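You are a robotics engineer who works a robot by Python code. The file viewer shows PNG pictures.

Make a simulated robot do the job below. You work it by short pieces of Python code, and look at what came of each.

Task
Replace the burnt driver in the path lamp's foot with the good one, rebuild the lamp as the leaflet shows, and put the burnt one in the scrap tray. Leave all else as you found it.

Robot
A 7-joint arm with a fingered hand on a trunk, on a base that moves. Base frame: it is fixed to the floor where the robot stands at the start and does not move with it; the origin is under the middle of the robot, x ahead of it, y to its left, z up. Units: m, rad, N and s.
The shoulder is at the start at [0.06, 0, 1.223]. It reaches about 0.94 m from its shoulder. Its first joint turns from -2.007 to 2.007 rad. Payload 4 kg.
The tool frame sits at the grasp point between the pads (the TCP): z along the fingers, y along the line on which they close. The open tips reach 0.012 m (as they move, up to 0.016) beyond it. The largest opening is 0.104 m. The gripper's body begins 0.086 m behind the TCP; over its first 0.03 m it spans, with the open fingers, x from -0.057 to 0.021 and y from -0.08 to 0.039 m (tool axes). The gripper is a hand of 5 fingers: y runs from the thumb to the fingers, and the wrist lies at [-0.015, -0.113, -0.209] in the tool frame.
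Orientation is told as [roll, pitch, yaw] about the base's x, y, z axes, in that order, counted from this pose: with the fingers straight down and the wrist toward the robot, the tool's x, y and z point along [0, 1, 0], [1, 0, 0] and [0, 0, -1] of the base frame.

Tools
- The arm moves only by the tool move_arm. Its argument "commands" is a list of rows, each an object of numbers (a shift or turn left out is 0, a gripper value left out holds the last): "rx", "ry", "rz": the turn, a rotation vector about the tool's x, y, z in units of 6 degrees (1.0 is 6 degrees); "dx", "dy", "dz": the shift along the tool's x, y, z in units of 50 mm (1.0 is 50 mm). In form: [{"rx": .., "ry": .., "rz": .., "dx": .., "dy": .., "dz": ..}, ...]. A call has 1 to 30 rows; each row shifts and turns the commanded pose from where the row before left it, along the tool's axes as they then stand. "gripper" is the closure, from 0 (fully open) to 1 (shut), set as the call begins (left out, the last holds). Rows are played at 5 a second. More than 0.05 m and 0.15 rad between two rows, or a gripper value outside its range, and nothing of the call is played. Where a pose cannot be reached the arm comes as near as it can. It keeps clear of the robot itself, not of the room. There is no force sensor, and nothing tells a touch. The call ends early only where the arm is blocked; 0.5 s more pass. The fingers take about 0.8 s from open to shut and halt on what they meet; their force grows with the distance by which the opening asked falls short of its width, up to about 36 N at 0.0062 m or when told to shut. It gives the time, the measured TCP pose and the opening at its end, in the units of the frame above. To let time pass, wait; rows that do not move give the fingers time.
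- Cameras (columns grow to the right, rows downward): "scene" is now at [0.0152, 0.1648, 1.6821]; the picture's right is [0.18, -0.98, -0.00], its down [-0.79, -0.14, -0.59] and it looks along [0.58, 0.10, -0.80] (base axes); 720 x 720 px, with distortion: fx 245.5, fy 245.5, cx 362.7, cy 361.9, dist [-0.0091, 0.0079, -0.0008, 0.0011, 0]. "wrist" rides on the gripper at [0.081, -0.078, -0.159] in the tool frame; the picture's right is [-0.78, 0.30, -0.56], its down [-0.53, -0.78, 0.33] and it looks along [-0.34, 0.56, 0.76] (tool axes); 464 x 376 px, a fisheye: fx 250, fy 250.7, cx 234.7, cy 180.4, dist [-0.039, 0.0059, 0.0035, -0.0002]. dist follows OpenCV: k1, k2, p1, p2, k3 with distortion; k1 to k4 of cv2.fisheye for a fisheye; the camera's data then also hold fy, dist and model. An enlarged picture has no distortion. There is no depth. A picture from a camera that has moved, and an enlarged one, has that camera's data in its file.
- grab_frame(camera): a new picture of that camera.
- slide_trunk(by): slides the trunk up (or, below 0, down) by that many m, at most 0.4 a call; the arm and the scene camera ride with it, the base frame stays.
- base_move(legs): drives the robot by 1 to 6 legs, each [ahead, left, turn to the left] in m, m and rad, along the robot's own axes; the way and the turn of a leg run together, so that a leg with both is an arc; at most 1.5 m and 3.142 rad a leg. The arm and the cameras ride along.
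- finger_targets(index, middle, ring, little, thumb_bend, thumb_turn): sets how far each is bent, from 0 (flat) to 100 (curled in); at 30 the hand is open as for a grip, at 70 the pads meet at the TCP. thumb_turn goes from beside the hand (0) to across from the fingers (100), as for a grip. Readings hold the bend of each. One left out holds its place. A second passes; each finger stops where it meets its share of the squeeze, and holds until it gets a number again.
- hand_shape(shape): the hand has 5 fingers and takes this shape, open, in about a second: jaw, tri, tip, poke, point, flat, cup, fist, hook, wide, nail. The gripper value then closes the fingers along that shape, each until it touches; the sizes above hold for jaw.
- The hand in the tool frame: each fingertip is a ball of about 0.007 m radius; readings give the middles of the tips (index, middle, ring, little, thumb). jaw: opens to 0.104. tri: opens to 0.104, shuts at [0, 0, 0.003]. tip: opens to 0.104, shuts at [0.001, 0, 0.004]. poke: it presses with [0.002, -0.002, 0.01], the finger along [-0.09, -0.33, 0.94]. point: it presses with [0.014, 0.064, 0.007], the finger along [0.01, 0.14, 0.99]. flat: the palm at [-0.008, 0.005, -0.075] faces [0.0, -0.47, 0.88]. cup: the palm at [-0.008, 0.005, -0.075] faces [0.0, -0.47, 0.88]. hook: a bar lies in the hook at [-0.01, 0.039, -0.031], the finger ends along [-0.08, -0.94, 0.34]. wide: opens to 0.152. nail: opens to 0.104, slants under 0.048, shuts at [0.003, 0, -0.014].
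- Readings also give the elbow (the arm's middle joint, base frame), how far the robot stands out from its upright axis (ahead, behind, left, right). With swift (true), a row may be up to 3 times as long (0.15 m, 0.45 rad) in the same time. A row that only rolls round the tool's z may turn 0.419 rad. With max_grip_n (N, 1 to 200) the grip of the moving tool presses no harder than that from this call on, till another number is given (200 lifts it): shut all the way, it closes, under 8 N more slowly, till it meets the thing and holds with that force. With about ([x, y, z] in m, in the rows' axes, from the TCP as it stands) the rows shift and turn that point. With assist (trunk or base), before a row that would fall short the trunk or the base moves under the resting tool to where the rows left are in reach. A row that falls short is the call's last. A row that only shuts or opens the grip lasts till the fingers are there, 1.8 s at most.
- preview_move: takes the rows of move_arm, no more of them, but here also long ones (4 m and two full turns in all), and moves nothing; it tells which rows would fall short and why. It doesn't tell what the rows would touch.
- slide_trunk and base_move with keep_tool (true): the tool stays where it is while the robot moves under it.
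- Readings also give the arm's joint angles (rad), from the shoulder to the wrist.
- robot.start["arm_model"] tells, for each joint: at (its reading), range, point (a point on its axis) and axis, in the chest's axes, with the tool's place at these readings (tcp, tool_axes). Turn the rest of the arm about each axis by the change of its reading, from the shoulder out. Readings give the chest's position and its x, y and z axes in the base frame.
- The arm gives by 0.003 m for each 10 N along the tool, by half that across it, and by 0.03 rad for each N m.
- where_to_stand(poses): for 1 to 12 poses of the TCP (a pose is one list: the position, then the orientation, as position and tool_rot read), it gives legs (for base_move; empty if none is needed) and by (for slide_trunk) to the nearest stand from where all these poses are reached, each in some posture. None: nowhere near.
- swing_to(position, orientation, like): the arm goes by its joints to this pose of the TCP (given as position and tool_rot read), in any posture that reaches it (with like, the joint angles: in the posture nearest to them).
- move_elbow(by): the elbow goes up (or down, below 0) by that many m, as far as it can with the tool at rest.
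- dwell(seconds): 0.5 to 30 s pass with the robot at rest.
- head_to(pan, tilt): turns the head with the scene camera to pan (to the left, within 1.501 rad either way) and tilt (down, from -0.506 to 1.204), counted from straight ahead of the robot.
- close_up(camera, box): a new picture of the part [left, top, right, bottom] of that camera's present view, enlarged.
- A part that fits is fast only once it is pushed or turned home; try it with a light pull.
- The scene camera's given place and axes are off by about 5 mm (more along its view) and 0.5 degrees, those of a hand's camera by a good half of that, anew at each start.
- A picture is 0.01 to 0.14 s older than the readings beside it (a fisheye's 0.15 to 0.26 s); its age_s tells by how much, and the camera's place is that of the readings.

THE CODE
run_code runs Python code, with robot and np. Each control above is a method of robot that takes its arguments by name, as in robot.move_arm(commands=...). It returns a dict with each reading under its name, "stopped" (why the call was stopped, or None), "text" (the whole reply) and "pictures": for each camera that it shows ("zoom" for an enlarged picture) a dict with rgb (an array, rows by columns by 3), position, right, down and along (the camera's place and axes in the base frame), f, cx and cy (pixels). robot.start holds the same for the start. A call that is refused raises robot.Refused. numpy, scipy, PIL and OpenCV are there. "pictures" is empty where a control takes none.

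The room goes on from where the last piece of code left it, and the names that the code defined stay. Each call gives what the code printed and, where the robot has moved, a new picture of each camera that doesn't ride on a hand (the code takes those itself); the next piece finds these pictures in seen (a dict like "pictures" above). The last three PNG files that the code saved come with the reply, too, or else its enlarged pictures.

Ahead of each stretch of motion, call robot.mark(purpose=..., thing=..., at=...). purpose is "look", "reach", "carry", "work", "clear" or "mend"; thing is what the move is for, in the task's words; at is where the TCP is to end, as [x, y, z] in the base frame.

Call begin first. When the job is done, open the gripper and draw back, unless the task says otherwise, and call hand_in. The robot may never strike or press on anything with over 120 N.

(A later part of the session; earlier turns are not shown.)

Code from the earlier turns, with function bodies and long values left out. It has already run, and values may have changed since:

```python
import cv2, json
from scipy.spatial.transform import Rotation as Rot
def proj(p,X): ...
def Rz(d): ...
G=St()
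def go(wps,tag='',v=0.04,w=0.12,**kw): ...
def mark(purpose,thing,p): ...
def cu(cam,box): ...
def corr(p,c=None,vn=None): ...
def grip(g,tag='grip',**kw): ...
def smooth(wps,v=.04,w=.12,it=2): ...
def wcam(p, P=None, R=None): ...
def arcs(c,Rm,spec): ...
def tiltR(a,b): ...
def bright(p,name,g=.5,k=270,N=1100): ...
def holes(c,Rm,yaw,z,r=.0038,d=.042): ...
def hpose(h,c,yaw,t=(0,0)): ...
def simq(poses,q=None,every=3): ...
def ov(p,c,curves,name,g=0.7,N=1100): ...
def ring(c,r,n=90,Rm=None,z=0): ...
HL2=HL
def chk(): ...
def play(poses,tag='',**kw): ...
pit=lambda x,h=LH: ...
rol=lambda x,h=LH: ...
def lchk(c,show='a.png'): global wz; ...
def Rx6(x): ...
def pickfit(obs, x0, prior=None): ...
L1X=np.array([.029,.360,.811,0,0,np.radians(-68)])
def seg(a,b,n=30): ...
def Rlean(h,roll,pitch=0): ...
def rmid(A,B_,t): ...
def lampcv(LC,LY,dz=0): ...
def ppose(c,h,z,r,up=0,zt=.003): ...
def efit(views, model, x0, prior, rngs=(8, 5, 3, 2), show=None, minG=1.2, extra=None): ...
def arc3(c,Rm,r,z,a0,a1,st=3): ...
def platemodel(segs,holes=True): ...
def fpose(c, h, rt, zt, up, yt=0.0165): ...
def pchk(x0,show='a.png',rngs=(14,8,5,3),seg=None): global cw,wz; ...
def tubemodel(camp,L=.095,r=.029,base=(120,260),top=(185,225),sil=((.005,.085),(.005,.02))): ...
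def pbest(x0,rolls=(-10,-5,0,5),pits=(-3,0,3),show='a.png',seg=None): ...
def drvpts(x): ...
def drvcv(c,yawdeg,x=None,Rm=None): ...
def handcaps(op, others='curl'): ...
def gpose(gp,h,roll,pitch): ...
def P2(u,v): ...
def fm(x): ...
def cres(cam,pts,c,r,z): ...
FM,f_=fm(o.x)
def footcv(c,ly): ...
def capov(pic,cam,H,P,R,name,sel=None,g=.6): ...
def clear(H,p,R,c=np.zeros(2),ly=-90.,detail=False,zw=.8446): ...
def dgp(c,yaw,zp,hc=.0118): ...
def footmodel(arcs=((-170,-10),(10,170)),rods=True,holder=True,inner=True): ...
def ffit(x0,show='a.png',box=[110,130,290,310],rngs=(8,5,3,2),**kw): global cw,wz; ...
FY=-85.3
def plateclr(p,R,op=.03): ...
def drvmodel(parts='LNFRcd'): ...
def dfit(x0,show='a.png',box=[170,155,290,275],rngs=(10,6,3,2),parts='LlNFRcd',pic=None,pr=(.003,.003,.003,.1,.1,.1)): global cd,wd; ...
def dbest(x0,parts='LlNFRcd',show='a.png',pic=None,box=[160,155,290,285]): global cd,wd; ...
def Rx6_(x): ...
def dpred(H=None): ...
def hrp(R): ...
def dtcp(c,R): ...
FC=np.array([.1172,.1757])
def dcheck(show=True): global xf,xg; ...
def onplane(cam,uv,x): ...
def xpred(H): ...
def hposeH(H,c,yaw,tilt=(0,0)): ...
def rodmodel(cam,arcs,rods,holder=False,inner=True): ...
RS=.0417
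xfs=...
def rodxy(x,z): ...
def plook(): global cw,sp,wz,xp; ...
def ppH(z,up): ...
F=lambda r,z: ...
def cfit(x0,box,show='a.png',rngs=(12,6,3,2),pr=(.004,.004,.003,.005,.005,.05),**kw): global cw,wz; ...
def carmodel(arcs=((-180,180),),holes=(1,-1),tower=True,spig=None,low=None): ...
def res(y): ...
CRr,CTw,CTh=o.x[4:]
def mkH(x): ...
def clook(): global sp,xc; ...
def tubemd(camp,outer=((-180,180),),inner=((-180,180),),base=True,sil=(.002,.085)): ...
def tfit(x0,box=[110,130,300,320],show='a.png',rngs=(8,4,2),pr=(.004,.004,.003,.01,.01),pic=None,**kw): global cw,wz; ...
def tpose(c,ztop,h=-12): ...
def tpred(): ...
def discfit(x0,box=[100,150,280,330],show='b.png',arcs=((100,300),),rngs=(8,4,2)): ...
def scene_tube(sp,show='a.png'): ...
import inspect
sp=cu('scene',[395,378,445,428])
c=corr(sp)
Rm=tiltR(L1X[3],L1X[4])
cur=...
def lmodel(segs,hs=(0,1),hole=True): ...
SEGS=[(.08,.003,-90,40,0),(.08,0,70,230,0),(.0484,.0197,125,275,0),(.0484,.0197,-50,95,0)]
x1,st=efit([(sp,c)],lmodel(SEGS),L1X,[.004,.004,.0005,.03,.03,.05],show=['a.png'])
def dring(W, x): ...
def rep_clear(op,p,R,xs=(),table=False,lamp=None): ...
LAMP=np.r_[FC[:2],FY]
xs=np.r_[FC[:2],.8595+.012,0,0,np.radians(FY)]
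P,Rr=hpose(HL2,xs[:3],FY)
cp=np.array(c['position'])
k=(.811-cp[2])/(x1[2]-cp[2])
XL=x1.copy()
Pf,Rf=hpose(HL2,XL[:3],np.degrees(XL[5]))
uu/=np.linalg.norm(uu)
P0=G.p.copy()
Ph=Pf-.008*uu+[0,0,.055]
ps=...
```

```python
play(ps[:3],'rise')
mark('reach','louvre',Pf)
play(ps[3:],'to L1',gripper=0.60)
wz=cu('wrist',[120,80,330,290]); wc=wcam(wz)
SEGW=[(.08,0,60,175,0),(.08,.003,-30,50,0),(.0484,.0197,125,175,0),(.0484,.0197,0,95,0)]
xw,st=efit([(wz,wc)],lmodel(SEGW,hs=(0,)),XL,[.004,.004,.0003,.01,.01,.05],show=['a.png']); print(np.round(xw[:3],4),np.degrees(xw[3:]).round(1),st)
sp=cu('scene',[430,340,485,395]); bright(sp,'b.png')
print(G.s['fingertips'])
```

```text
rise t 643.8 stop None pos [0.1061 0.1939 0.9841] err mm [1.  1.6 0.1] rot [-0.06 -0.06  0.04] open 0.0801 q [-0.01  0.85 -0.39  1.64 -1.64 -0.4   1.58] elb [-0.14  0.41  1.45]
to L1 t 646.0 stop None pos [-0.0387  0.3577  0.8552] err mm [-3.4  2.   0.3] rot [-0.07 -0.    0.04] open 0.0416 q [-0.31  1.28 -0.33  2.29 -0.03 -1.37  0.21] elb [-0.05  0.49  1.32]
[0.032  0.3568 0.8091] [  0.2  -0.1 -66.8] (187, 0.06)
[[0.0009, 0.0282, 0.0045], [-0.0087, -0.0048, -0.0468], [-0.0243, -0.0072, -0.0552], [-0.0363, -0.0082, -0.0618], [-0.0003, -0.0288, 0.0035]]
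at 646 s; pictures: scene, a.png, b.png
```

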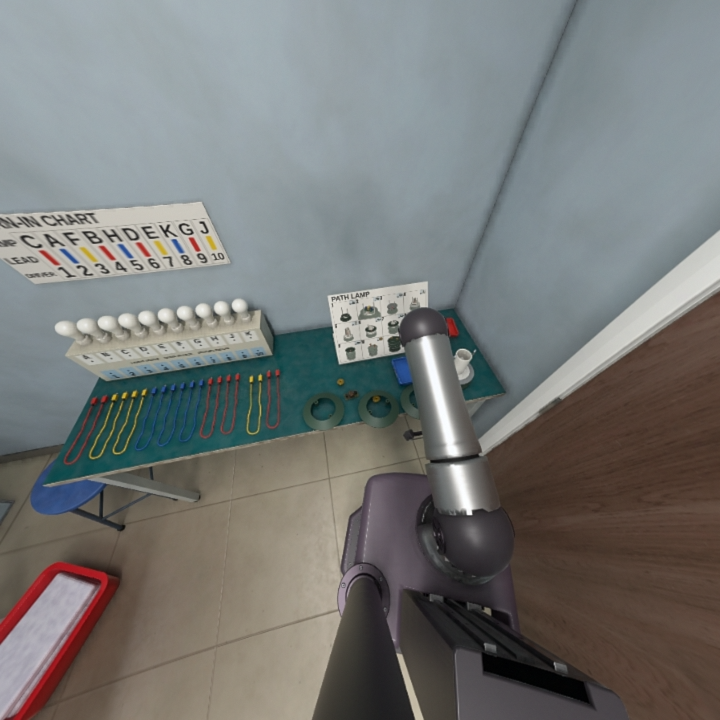

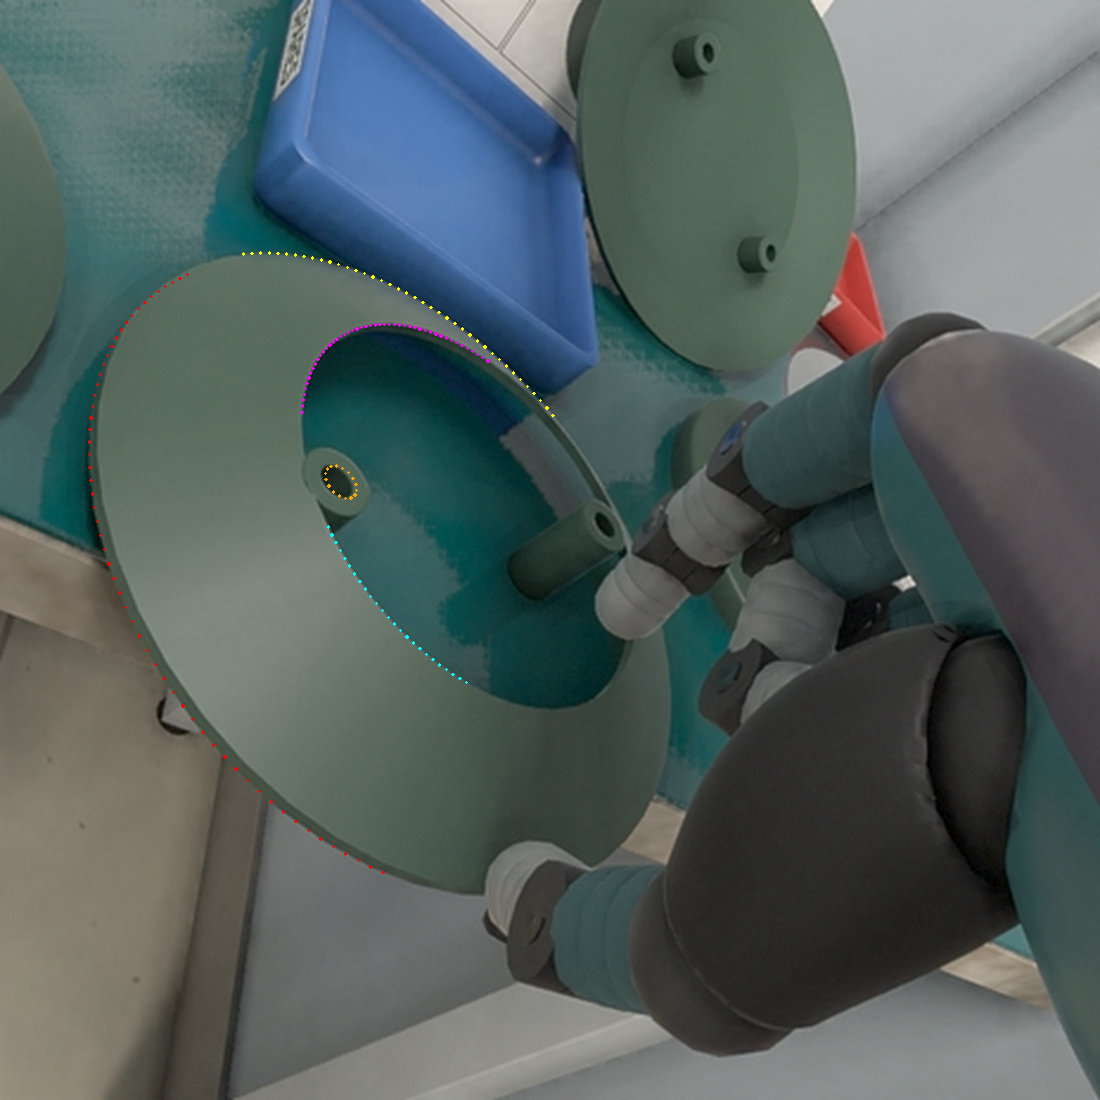

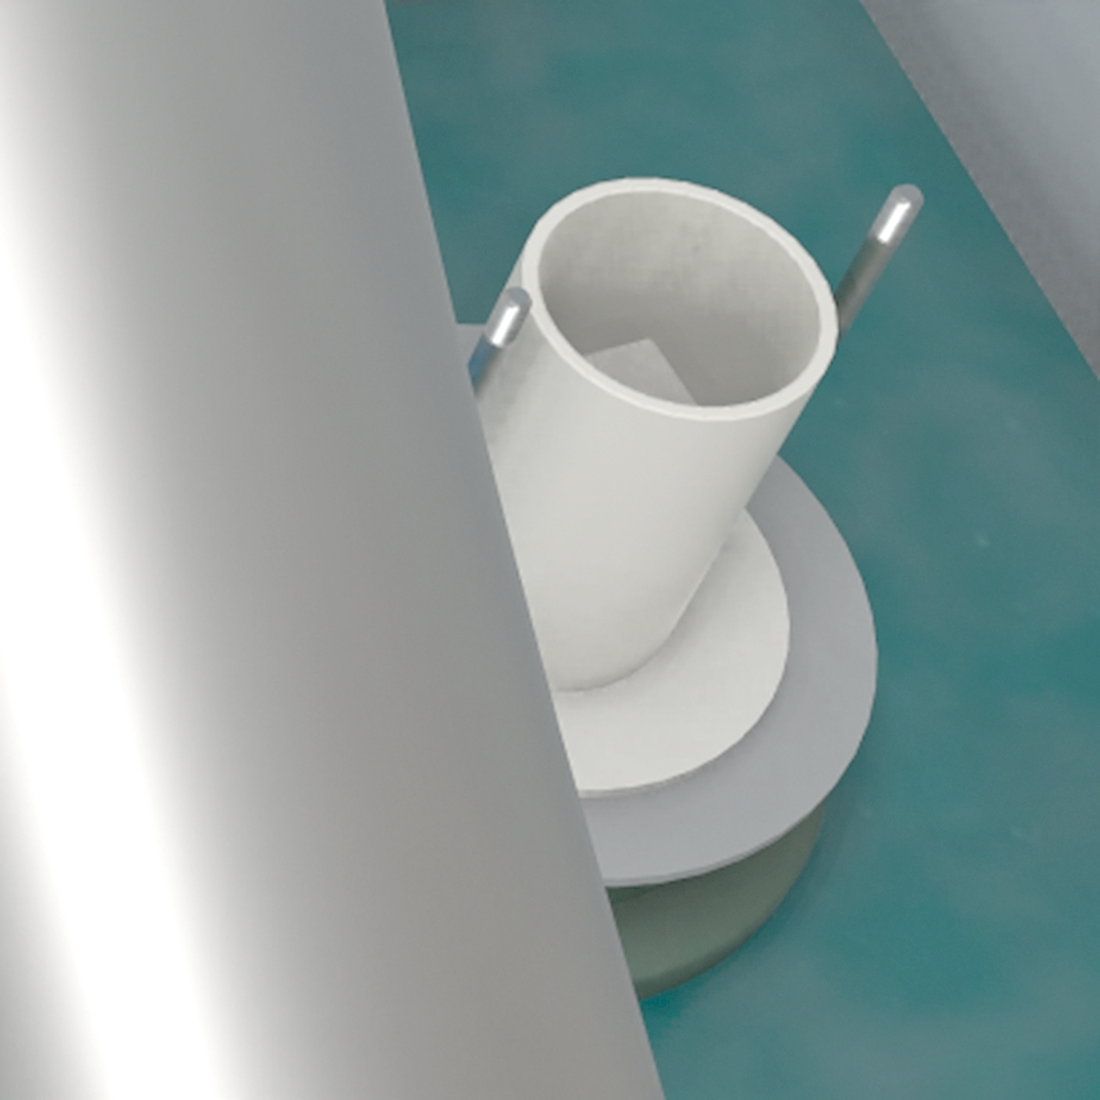

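```python
def lsee2(x0,segs=None,hs=(0,),prior=(.004,.004,.002,.02,.02,.05),box=(120,80,330,290),show='a.png',rngs=(8,5,3,2)):
    global wz,wc
    wz=cu('wrist',list(box)); wc=wcam(wz)
    x,st=efit([(wz,wc)],lmodel(SEGW if segs is None else segs,hs=hs),np.array(x0,float),prior,rngs=rngs,show=[show]); print('  louvre',np.round(x[:3],4),np.degrees(x[3:]).round(1),st)
    return x
def pickpose(x,back,dz):
    P,R=hpose(HL2,x[:3],np.degrees(x[5])); u=x[:3]-P; u[2]=0; u/=np.linalg.norm(u)
    return P-back*u+[0,0,dz],R
go([pickpose(xw,.0075,.034)],'down',v=.008)
xw=lsee2(xw,hs=(0,1))
print(rep_clear(.042,G.p,G.R,[xw]),pickpose(xw,.0075,.034)[0]-G.p)
```

```text
down t 647.2 stop None pos [-0.0333  0.354   0.832 ] err mm [-0.5 -0.1  0.1] rot [-0.11  0.06 -0.15] open 0.0416 q [-0.3   1.35 -0.32  2.22 -0.04 -1.38  0.2 ] elb [-0.05  0.48  1.3 ]
  louvre [0.0301 0.3578 0.8083] [  0.2  -0.1 -67.1] (196, 0.22)
{'ring0': 'itip 7.6 ttip 4.3 m2 33.8'} [-0.0019  0.0013 -0.0008]
at 647 s; pictures: scene, a.png
```

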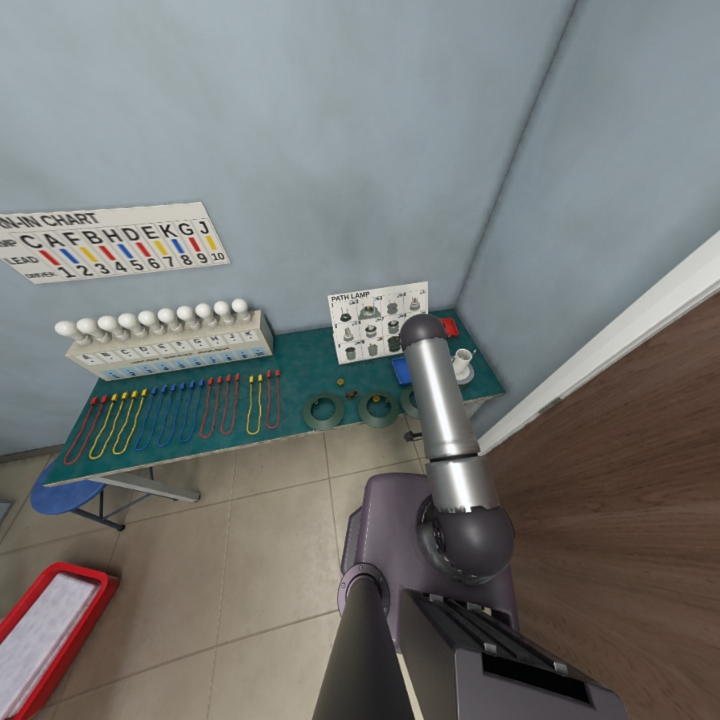

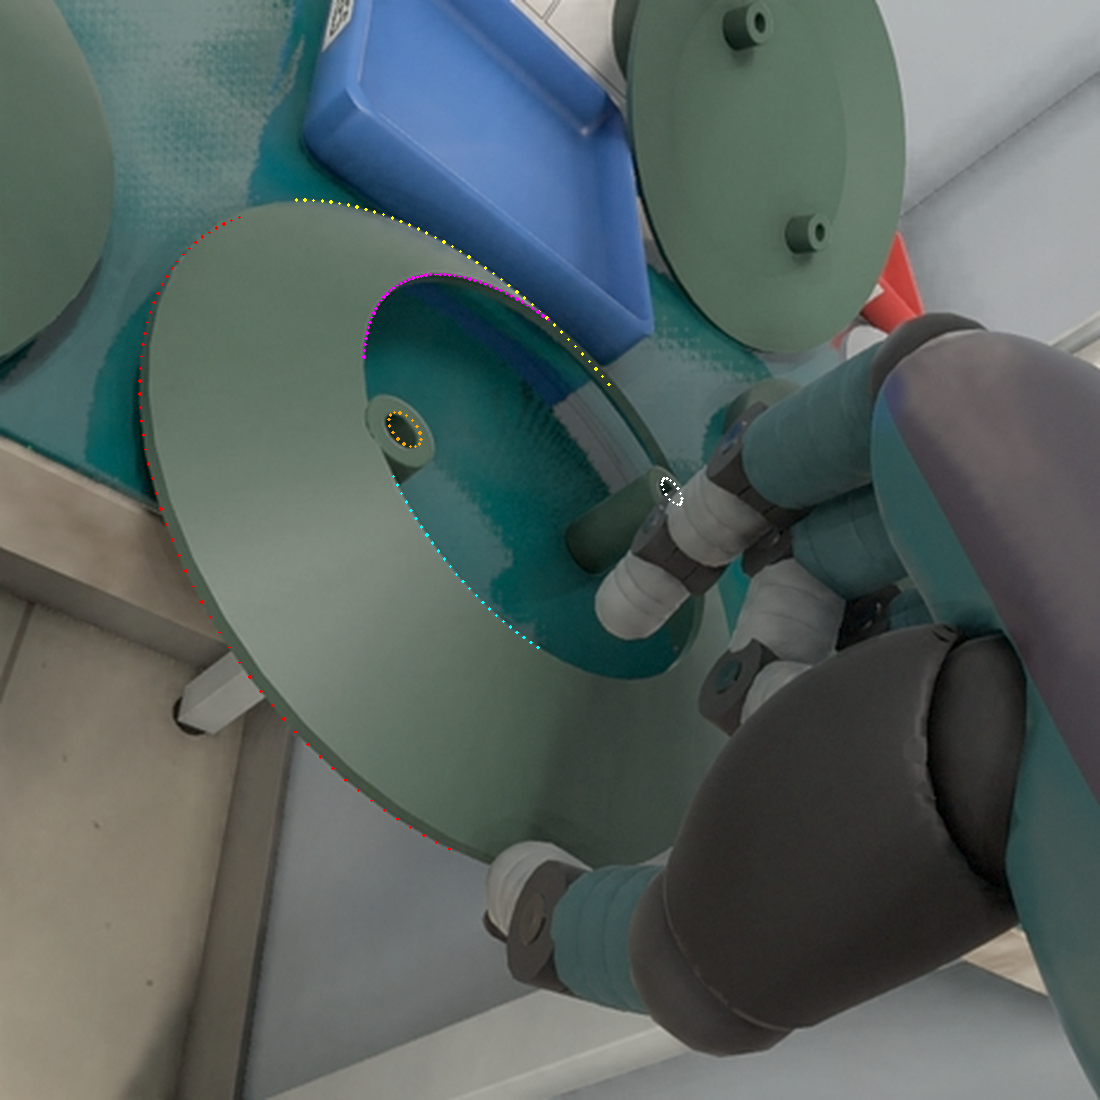

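```python
go([pickpose(xw,.0075,.029),pickpose(xw,.007,.016),pickpose(xw,.003,.008)],'down',v=.006)
go([pickpose(xw,.003,.0025)],'half',v=.003,gripper=.745,max_grip_n=12)
x2=lsee2(xw)
print(rep_clear(G.s['opening'],G.p,G.R,[x2]),pickpose(x2,.003,.0025)[0]-G.p,G.s['fingertips'],G.s['bend'])
```

```text
down t 648.8 stop None pos [-0.0311  0.357   0.8078] err mm [-0.9  1.4  2.7] rot [-0.11  0.06  0.2 ] open 0.0416 q [-0.3   1.43 -0.3   2.15 -0.   -1.39  0.2 ] elb [-0.04  0.48  1.27]
half t 649.9 stop None pos [-0.0298  0.3568  0.8008] err mm [0.4 1.1 1.2] rot [-0.14 -0.05  0.2 ] open 0.0267 q [-0.3   1.44 -0.3   2.14  0.   -1.39  0.2 ] elb [-0.04  0.47  1.27]
  louvre [0.0286 0.3573 0.8081] [ -1.8   3.9 -71.9] (172, 0.24)
{'ring0': 'i2 2.7 t2 6.4 m2 -0.0'} [-0.0015  0.0046 -0.0002] [[0.0022, 0.0089, -0.0003], [-0.0088, -0.0036, -0.0497], [-0.0248, -0.006, -0.0575], [-0.0355, -0.0082, -0.0651], [0.0004, -0.01, -0.0013]] [71.0, 95.0, 97.0, 98.0, 62.0, 100.0]
at 650 s; pictures: scene, a.png
```

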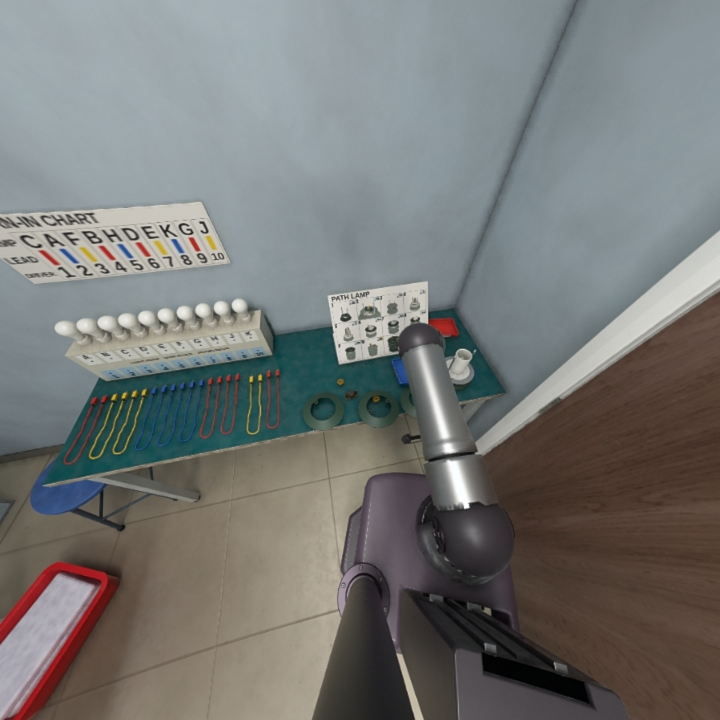

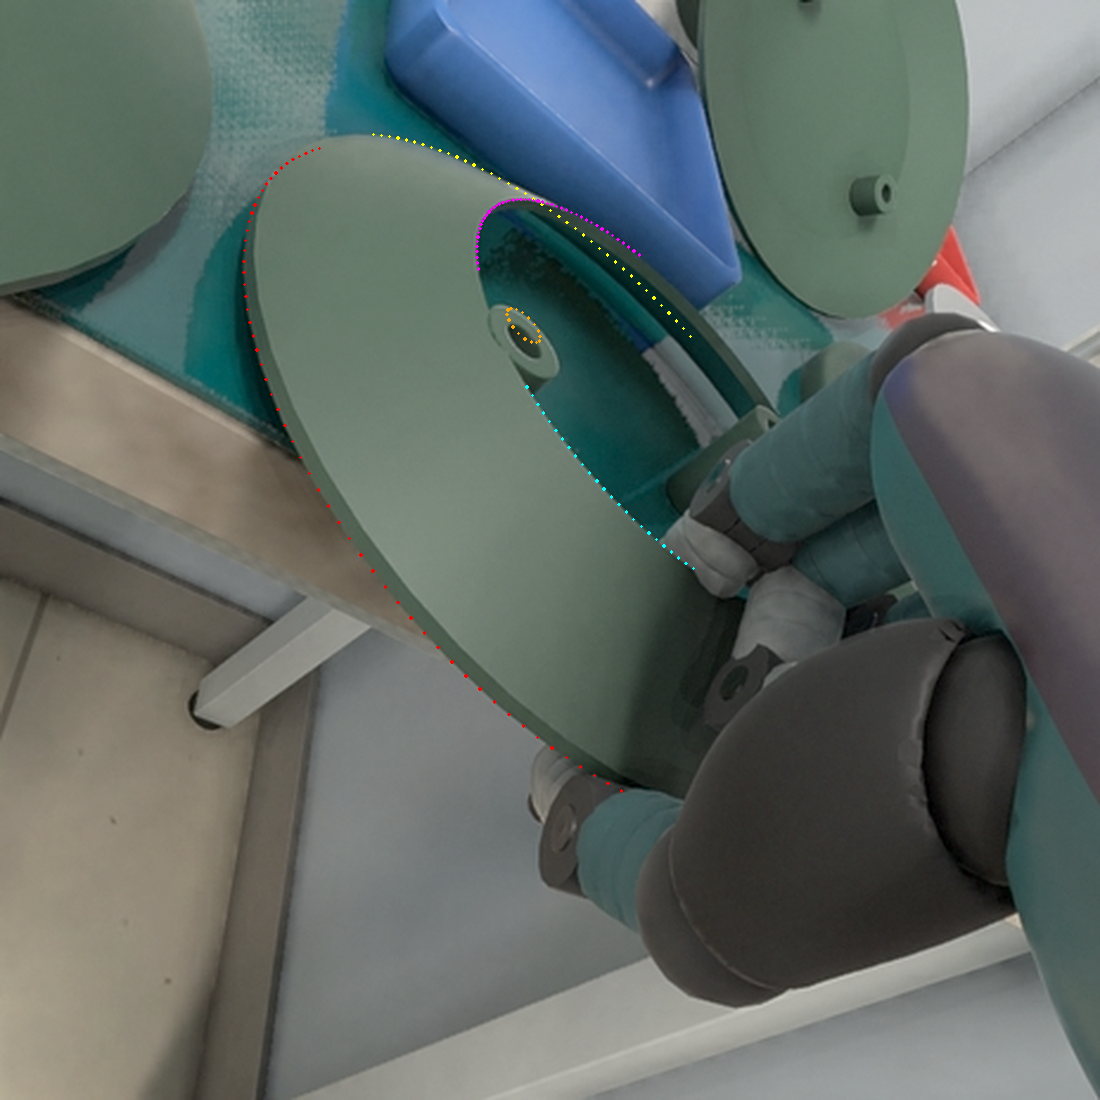

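```python
from matplotlib.path import Path as MPath
```

```text
Traceback (most recent call last):
  File "code300", line 1, in <module>
    from matplotlib.path import Path as MPath
ModuleNotFoundError: No module named 'matplotlib'
at 650 s; pictures: none, as the robot has not moved
```

```python
HMASK=np.array([[640,520],[700,470],[735,400],[870,340],[930,290],[1100,290],[1100,1100],[500,1100],[500,730],[640,730],[680,640]],np.float32)
def lvis(x,cam,mask=None,size=None):
    # visible edge polylines of a louvre in its own frame (z up, sleeves on x)
    Rm=tiltR(x[3],x[4])@Rz(np.degrees(x[5])); cl=(np.array(cam['position'])-x[:3])@Rm
    def hidden(Pl):
        t=np.r_[np.arange(.0015,.03,.0007),np.arange(.03,.17,.001)]; d=cl-Pl; d/=np.linalg.norm(d,axis=1)[:,None]
        S=Pl[:,None]+t[None,:,None]*d[:,None]; r=np.hypot(S[...,0],S[...,1]); zt=.003+(.08-r)*(.0167/.0316)
        h=(r>.0487)&(r<.0797)&(S[...,2]<zt-.0002)&(S[...,2]>zt-.0029)
        for sg in(-1,1): h|=(np.hypot(S[...,0]-sg*.042,S[...,1])<.0072)&(S[...,2]<.0204)&(S[...,2]>-.008)
        return h.any(1)
    out=[]
    cur=[(ring([0,0,0],.08,n=180),'o0'),(ring([0,0,.003],.08,n=180),'o1'),(ring([0,0,.0197],.0484,n=150),'i1')]
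    for sg in(-1,1): cur+=[(ring([sg*.042,0,.0207],.0036,n=24),'h'),(ring([sg*.042,0,.0207],.0075,n=40),'s')]
    for Pl,nm in cur:
        ok=~hidden(Pl)
        if nm=='i1': ok&=np.hypot(np.abs(Pl[:,0])-.042,Pl[:,1])>.009
        if nm=='s': ok&=np.hypot(Pl[:,0],Pl[:,1])<.047
        if nm=='o0': ok&=((cl-Pl)[:,:2]*Pl[:,:2]).sum(1)>0.004*.08
        if nm=='o1': ok&=((cl-Pl)[:,:2]*Pl[:,:2]).sum(1)<0.02*.08
        if mask is not None:
            u=proj(cam,Pl@Rm.T+x[:3]); ok&=np.array([not mask(a,b) for a,b in u])
        idx=np.arange(len(ok))
        if ok.all(): out.append(Pl); continue
        s0=np.argmin(ok); idx=np.roll(idx,-s0); run=[]
        for i in list(idx)+[s0]:
            if ok[i]: run.append(i)
            else:
                if len(run)>=6: out.append(Pl[run[1:-1]])
                run=[]
    return out
def wmask(p,poly=None):
    s=1100/p['rgb'].shape[1]; poly=HMASK if poly is None else poly
    return lambda a,b: cv2.pointPolygonTest(poly,(float(a*s),float(b*s)),False)>=0
def lfit3(views,x0,prior=(.003,.003,.003,.05,.05,.08),rngs=(8,5,3,2),show=None,masks=None,rounds=2):
    x=np.array(x0,float)
    for k in range(rounds):
        V=[lvis(x,cm,masks[i] if masks else None) for i,(p,cm) in enumerate(views)]
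        def md(y,i):
            Rm=tiltR(y[3],y[4])@Rz(np.degrees(y[5])); return [Pl@Rm.T+y[:3] for Pl in V[i]]
        x,st=efit(views,md,x,prior,rngs=rngs if k==0 else (4,3,2),show=show if k==rounds-1 else None)
    print('  louvre',np.round(x[:3],4),np.degrees(x[3:]).round(1),st); return x
def lsee3(x0,show='a.png',**kw):
    global wz,wc
    wz=cu('wrist',[120,80,330,290]); wc=wcam(wz)
    return lfit3([(wz,wc)],x0,masks=[wmask(wz)],show=[show],**kw)
x2[5]=xw[5]
x2=lfit3([(wz,wc)],x2,masks=[wmask(wz)],show=['b.png'])
grip(1.0,max_grip_n=12)
x3=lsee3(x2,show='c.png')
H3=mkH(x3)
mark('carry','louvre',hpose(HL2,[FC[0],FC[1],.877],FY)[0])
go([(G.p+[-.001,0,.02],G.R)],'lift',v=.006)
x4=lsee3(xpred(H3)); print(G.s['fingertips'],G.s['bend'],G.s['opening'])
```

```text
louvre [0.0308 0.3566 0.8065] [ -1.7   3.6 -67.1] (199, 0.26)
grip t 651.5 stop None pos [-0.0301  0.3566  0.8007] err mm [0.1 0.9 1.1] rot [-0.26  0.15  0.32] open 0.0178 q [-0.3   1.44 -0.3   2.14  0.   -1.39  0.2 ] elb [-0.04  0.47  1.27]
   tips [[0.0019, 0.0077, 0.0008], [-0.0085, -0.0024, -0.0544], [-0.0251, -0.0072, -0.0621], [-0.0369, -0.0069, -0.0681], [0.0003, -0.0099, 0.0004]] [71.0, 97.0, 100.0, 100.0, 64.0, 100.0]
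  louvre [0.0309 0.3575 0.808 ] [ -0.7   2.7 -66.5] (200, 0.25)
lift t 653.2 stop None pos [-0.0326  0.3566  0.8203] err mm [-1.4  0.9  0.7] rot [-0.13  0.24  0.12] open 0.0169 q [-0.3   1.39 -0.31  2.19 -0.02 -1.38  0.2 ] elb [-0.04  0.48  1.29]
  louvre [0.0301 0.3588 0.8289] [  1.6   2.5 -65.7] (200, 0.23)
[[0.001, 0.0103, 0.002], [-0.0076, -0.0022, -0.0591], [-0.0241, -0.004, -0.0646], [-0.0369, -0.0048, -0.0694], [0.001, -0.0088, 0.0015]] [69.0, 100.0, 100.0, 100.0, 65.0, 100.0] 0.0169
at 653 s; pictures: scene, b.png, c.png, a.png
```

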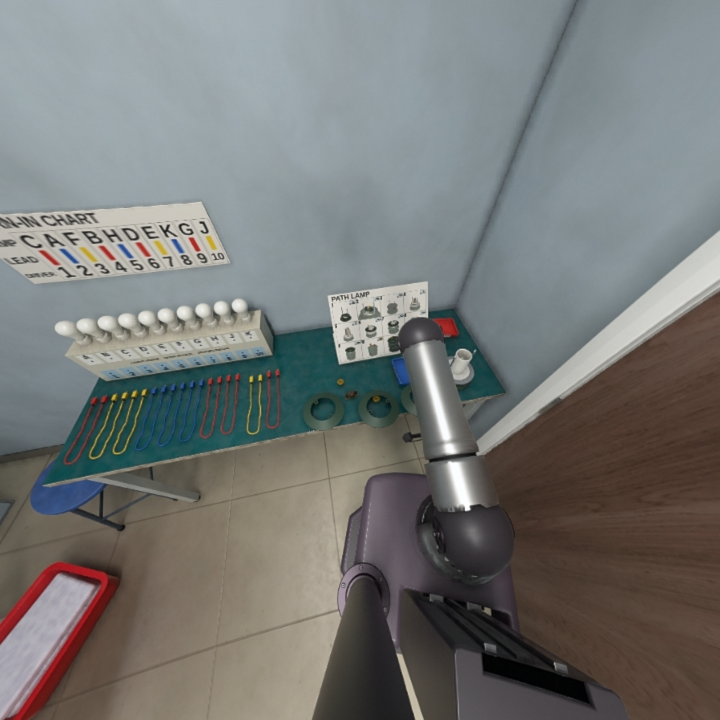

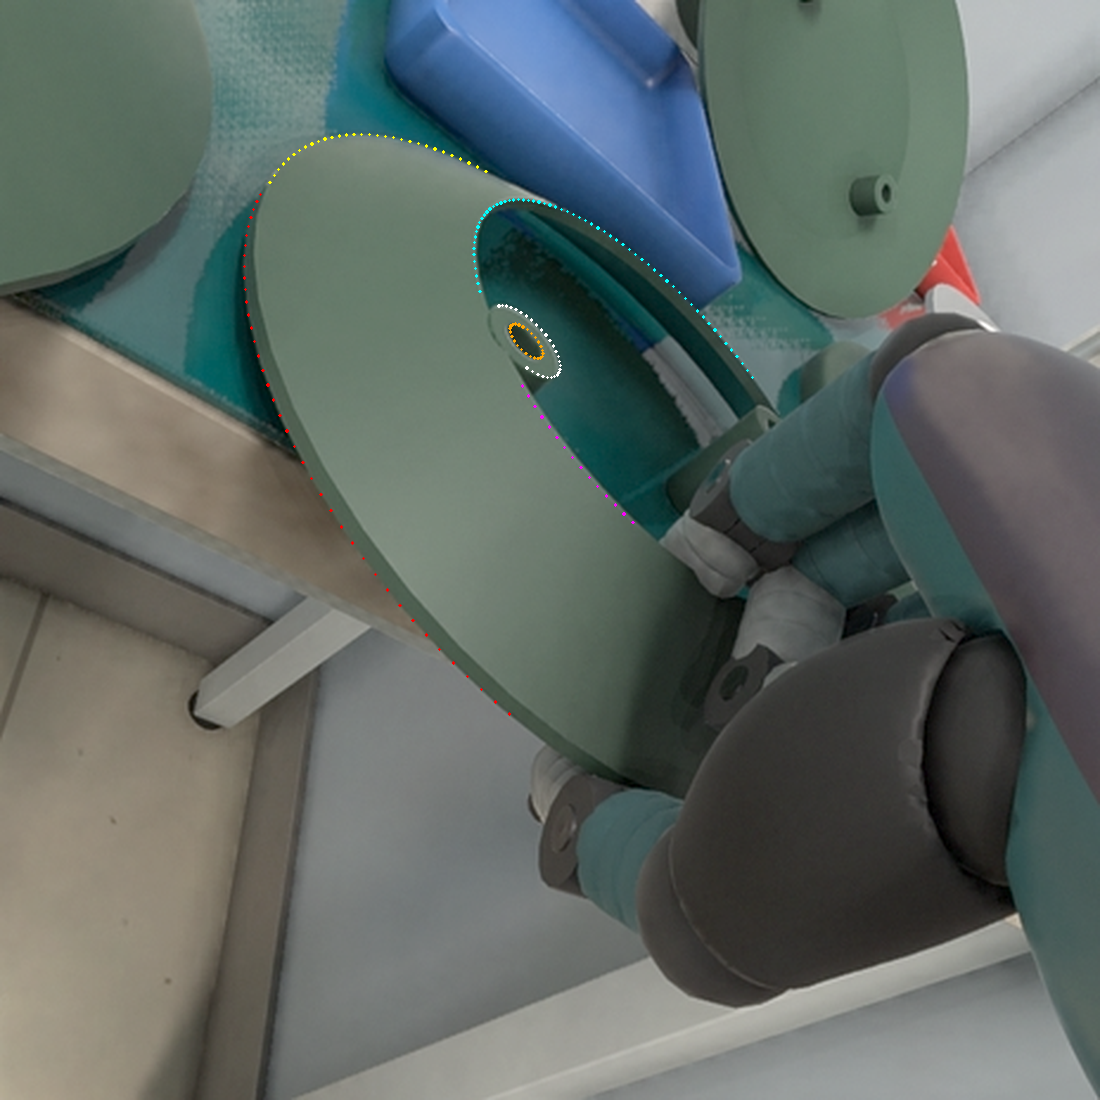

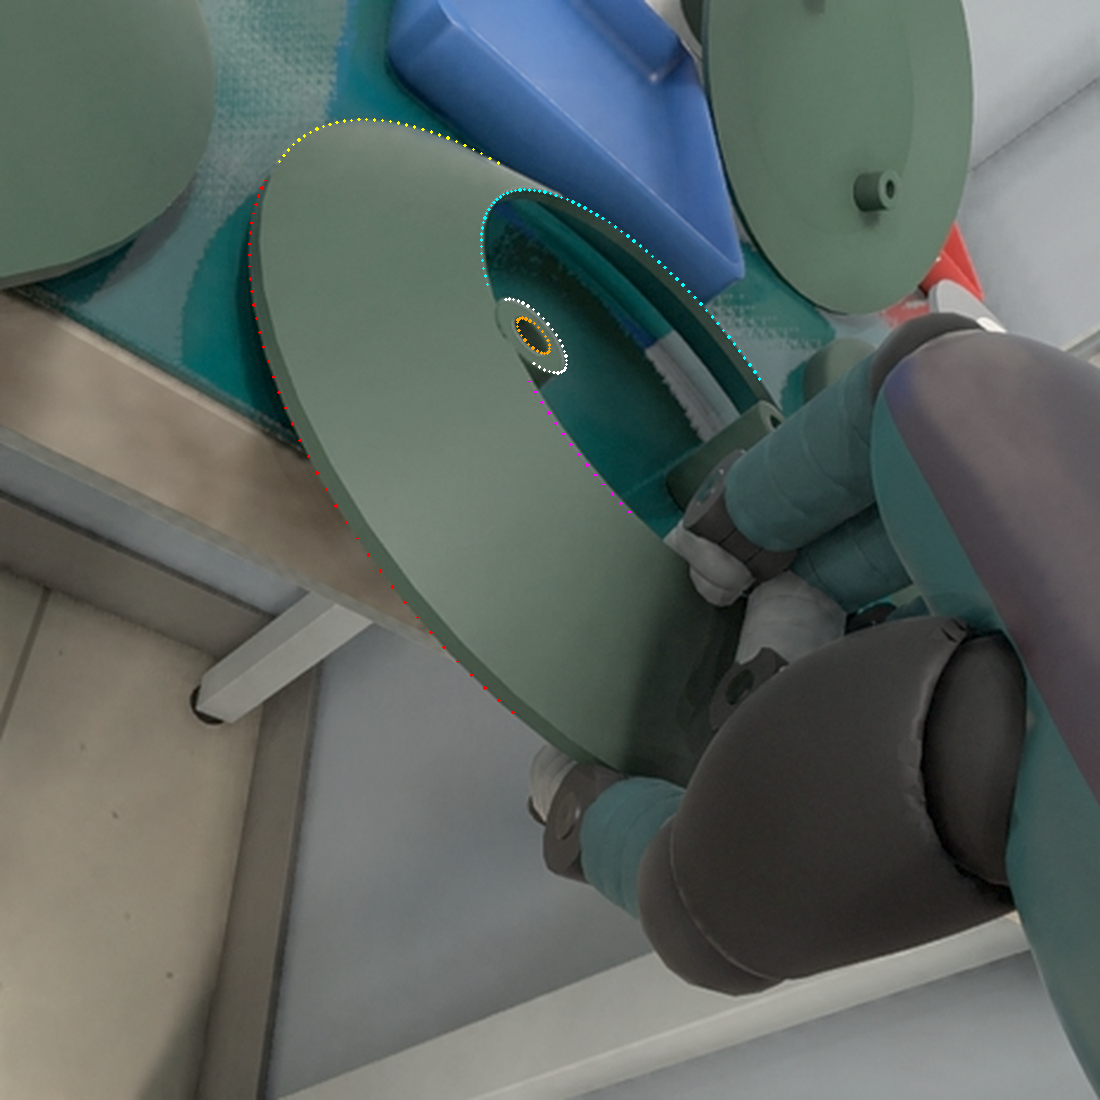

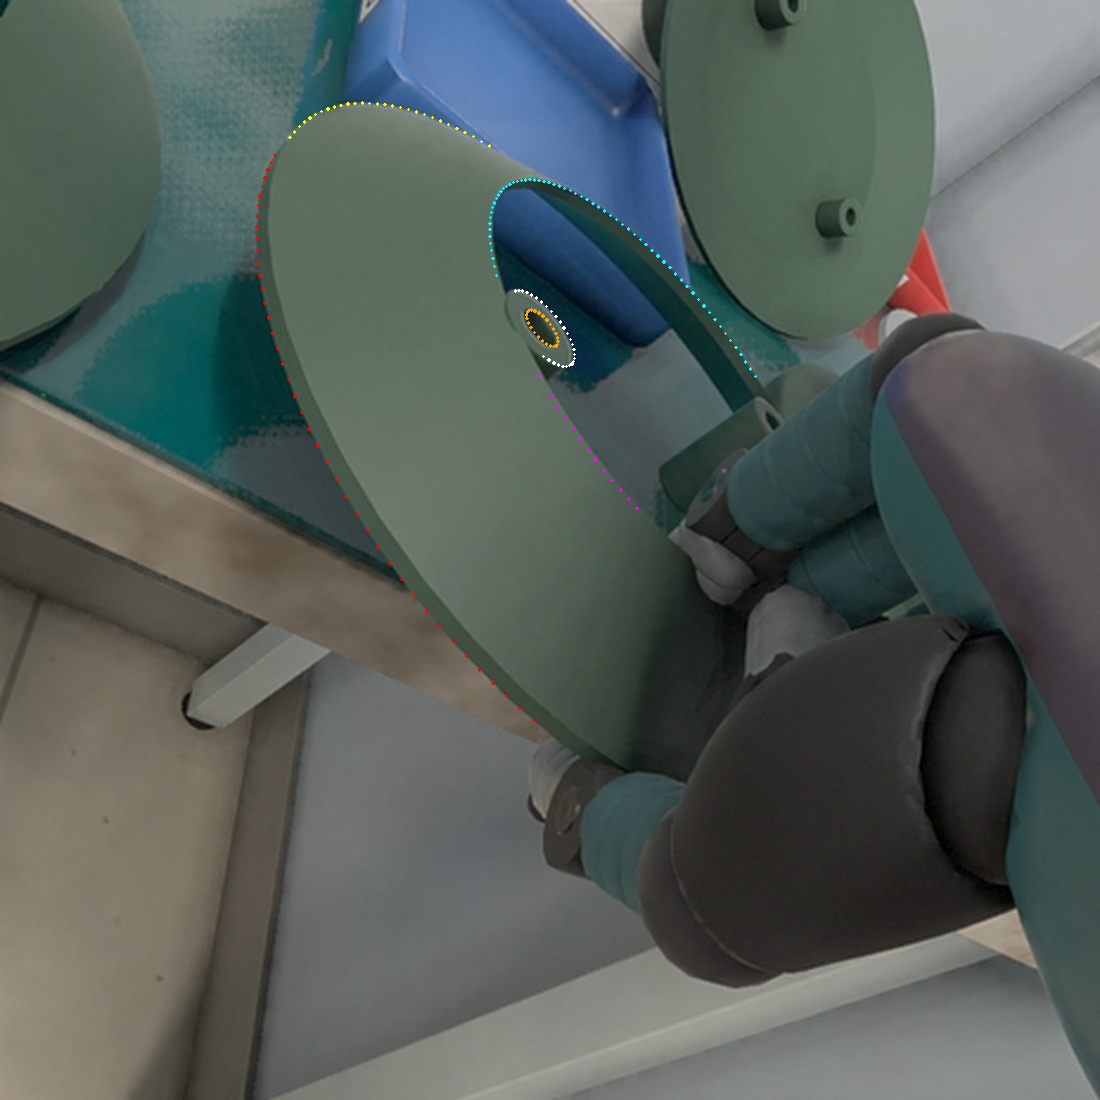

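```python
H4=mkH(x4); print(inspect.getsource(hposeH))
Pt,Rt=hposeH(H4,[FC[0]+.001,FC[1],.987],FY,(0,0)); print(Pt,hrp(Rt))
P0=G.p.copy()
ps=smooth([(P0+[0,-.005,.085],rmid(G.R,Rt,.2),.03),(np.r_[(P0[:2]+Pt[:2])/2+[-.02,.02],Pt[2]+.005],rmid(G.R,Rt,.6),.03),(Pt+[0,0,.004],Rt,.025),(Pt,Rt,.01)],w=.08)
simq(ps,every=3); print(len(ps))
for P,R in ps:
    cc=P+R@H4.c; print(np.round(cc,3),round(np.linalg.norm(cc[:2]-FC[:2]),3),end=' | ')
play(ps,'carry L1')
x5=lsee3(xpred(H4)); print(G.s['fingertips'],G.s['bend'],G.s['opening'])
sp=cu('scene',[435,325,495,385]); bright(sp,'b.png')
```

```text
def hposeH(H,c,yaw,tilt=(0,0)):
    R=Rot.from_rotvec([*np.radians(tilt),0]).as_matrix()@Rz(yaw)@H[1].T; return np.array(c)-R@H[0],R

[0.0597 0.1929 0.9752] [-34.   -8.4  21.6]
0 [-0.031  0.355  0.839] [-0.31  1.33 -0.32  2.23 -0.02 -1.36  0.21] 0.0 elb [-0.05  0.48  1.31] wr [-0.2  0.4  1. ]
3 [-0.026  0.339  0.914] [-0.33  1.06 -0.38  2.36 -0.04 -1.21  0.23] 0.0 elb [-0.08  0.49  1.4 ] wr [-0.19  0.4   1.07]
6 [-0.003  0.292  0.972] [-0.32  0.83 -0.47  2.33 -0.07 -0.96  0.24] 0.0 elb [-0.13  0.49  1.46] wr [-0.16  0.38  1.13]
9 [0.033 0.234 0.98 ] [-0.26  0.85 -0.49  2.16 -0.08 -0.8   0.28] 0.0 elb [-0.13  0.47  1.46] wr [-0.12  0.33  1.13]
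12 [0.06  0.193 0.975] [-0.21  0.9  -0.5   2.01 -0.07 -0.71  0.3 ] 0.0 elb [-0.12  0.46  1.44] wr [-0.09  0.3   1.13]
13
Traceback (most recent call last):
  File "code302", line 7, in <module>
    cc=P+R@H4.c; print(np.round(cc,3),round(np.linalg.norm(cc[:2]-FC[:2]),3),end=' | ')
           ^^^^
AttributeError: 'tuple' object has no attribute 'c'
at 653 s; pictures: none, as the robot has not moved
```

```python
for P,R in ps:
    cc=P+R@H4[0]; dd=np.linalg.norm(cc[:2]-FC[:2]); print(np.round(cc,3),round(dd,3),end=' | ')
    assert dd>.14 or cc[2]>.975
play(ps,'carry L1')
x5=lsee3(xpred(H4)); print(G.s['fingertips'],G.s['bend'],G.s['opening'])
sp=cu('scene',[435,325,495,385]); bright(sp,'b.png')
```

```text
[0.03  0.357 0.848] 0.201 | [0.03  0.354 0.872] 0.198 | [0.032 0.348 0.899] 0.192 | [0.035 0.337 0.924] 0.181 | [0.041 0.321 0.947] 0.164 | [0.048 0.303 0.968] 0.144 | [0.057 0.283 0.983] 0.123 | [0.068 0.263 0.99 ] 0.1 | [0.08  0.241 0.991] 0.075 | [0.093 0.22  0.991] 0.051 | [0.104 0.2   0.991] 0.027 | [0.113 0.184 0.99 ] 0.01 | [0.118 0.176 0.987] 0.001 | carry L1 t 656.2 stop None pos [0.0568 0.1933 0.9757] err mm [-2.9  0.4  0.5] rot [-0.17  0.32  0.02] open 0.017 q [-0.22  0.9  -0.51  2.02 -0.07 -0.72  0.31] elb [-0.12  0.46  1.44]
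Traceback (most recent call last):
  File "code303", line 5, in <module>
    x5=lsee3(xpred(H4)); print(G.s['fingertips'],G.s['bend'],G.s['opening'])
  File "code301", line 45, in lsee3
    return lfit3([(wz,wc)],x0,masks=[wmask(wz)],show=[show],**kw)
  File "code301", line 40, in lfit3
    x,st=efit(views,md,x,prior,rngs=rngs if k==0 else (4,3,2),show=show if k==rounds-1 else None)
         ~~~~^^^^^^^^^^^^^^^^^^^^^^^^^^^^^^^^^^^^^^^^^^^^^^^^^^^^^^^^^^^^^^^^^^^^^^^^^^^^^^^^^^^^
  File "code209", line 25, in efit
    o=least_squares(res,x,x_scale=np.minimum(prior,.01),loss='cauchy',f_scale=.8); x=o.x
ValueError: Initial guess is outside of provided bounds
at 656 s; pictures: scene, 1013_zoom.png
```

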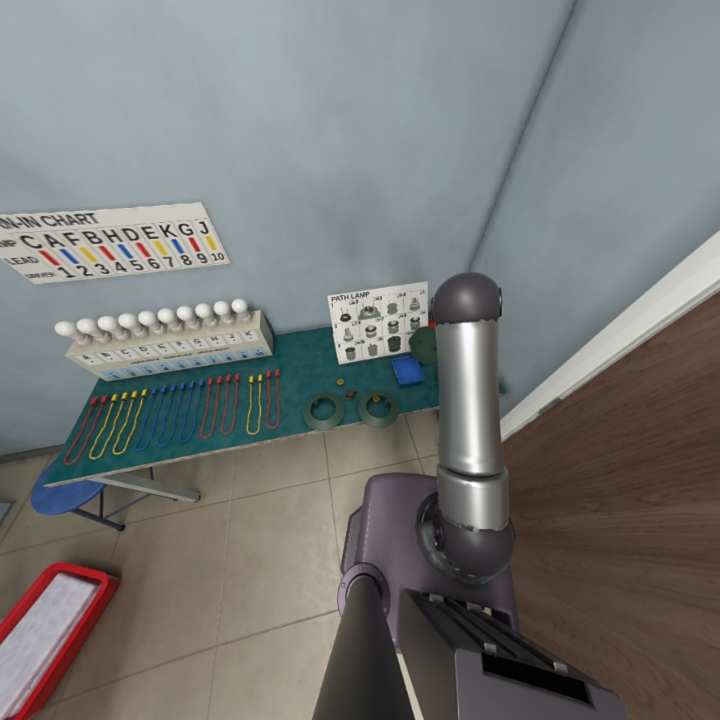

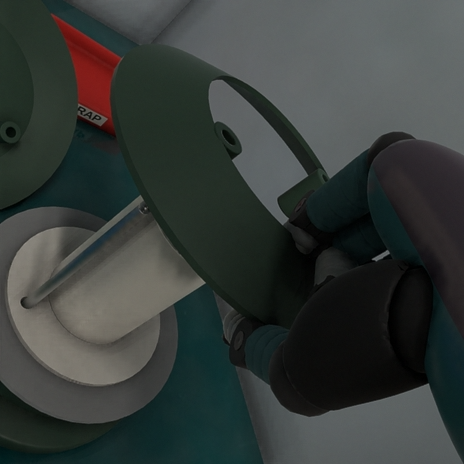

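```python
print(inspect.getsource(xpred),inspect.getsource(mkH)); print(xpred(H4)); print(FM,RS,xfs)
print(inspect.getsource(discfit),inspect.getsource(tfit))
```

```text
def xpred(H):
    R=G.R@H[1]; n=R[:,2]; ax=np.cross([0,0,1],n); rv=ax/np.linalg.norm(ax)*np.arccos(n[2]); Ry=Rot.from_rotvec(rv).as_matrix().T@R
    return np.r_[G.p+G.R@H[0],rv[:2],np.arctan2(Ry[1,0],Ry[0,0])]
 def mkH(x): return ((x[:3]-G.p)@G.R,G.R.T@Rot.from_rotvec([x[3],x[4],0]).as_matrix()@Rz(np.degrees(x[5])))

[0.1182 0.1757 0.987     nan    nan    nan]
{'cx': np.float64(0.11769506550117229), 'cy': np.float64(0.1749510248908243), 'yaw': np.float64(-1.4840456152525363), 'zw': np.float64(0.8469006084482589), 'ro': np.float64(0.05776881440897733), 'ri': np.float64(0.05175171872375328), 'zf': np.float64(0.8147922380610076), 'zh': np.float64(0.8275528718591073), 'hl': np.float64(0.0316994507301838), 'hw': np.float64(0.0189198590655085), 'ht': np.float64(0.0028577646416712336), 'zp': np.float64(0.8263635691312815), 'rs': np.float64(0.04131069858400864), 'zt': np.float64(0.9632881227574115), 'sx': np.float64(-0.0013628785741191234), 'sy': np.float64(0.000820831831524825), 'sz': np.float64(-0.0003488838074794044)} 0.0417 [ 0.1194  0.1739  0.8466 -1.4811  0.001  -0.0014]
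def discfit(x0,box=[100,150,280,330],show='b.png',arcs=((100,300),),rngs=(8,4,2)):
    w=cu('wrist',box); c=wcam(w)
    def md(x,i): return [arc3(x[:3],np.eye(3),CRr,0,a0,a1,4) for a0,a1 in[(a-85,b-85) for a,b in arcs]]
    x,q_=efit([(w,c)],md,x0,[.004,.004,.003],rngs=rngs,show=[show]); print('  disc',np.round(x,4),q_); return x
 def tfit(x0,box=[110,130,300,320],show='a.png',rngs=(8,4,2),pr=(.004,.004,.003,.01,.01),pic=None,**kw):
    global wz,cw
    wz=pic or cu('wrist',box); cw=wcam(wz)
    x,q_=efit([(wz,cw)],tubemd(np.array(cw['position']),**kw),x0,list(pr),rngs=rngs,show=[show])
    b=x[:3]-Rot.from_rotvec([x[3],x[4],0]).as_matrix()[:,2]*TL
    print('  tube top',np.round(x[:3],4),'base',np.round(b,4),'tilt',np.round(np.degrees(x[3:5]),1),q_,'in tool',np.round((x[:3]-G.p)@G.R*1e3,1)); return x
at 656 s; pictures: none, as the robot has not moved
```

```python
def xpred(H):
    R=G.R@H[1]; n=R[:,2]; ax=np.cross([0,0,1],n); s_=np.linalg.norm(ax); rv=ax/max(s_,1e-12)*np.arcsin(min(s_,1)); Ry=Rot.from_rotvec(rv).as_matrix().T@R
    return np.r_[G.p+G.R@H[0],rv[:2],np.arctan2(Ry[1,0],Ry[0,0])]
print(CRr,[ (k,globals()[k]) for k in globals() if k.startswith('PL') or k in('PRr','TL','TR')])
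x5=lfit3([(wz,wc)],xpred(H4),masks=[wmask(wz)],show=['a.png']); print(G.s['fingertips'],G.s['bend'],G.s['opening'])
w2=cu('wrist',[90,120,290,320]); c2=wcam(w2)
def lampcurves(x,cam,rp=.070):
    R=Rot.from_rotvec([x[4],x[5],0]).as_matrix()@Rz(np.degrees(x[3])); o=x[:3]; cp=np.array(cam['position'])
    f=lambda a,b,z:o+R@np.array([a,b,z-.852]); out={}
    out['car']=ring(o,CRr,n=120,Rm=R); out['plate']=ring(o,rp,n=150,Rm=R,z=-.003); out['tb']=ring(o,.029,n=60,Rm=R); out['tt']=ring(o,.029,n=60,Rm=R,z=.095)
    for nm,sg,r,z1 in(('rodL',-RS,.0025,.962),('rodR',RS,.0025,.962),('tube',0,.029,.947)):
        a,b=f(sg,0,.856),f(sg,0,z1); v=a-cp; v-=R[:,2]*(v@R[:,2]); D=np.linalg.norm(v); v/=D; n=np.cross(R[:,2],v)
        for k in(-1,1):
            off=k*r*np.sqrt(1-(r/D)**2)*n-r*r/D*v; out[nm+str(k)]=seg(a+off,b+off,40)
    return out
XLAMP=np.r_[FC[0]+.002,FC[1],.852,np.radians(FY),0,0]
ov(w2,c2,list(lampcurves(XLAMP,c2).values()),'b.png',g=.5)
```

```text
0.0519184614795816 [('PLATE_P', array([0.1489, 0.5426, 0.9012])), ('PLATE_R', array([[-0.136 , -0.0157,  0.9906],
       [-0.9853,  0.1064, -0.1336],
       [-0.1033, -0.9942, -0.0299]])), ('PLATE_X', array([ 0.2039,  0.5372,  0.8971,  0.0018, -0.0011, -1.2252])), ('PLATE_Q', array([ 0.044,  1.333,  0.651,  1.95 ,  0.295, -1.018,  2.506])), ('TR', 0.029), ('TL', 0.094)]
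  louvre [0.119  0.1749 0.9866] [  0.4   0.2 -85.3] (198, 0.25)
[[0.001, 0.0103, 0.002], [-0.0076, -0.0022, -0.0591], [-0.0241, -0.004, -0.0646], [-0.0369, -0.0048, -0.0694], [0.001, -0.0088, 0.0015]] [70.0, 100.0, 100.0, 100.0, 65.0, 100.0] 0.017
at 656 s; pictures: a.png, b.png
```

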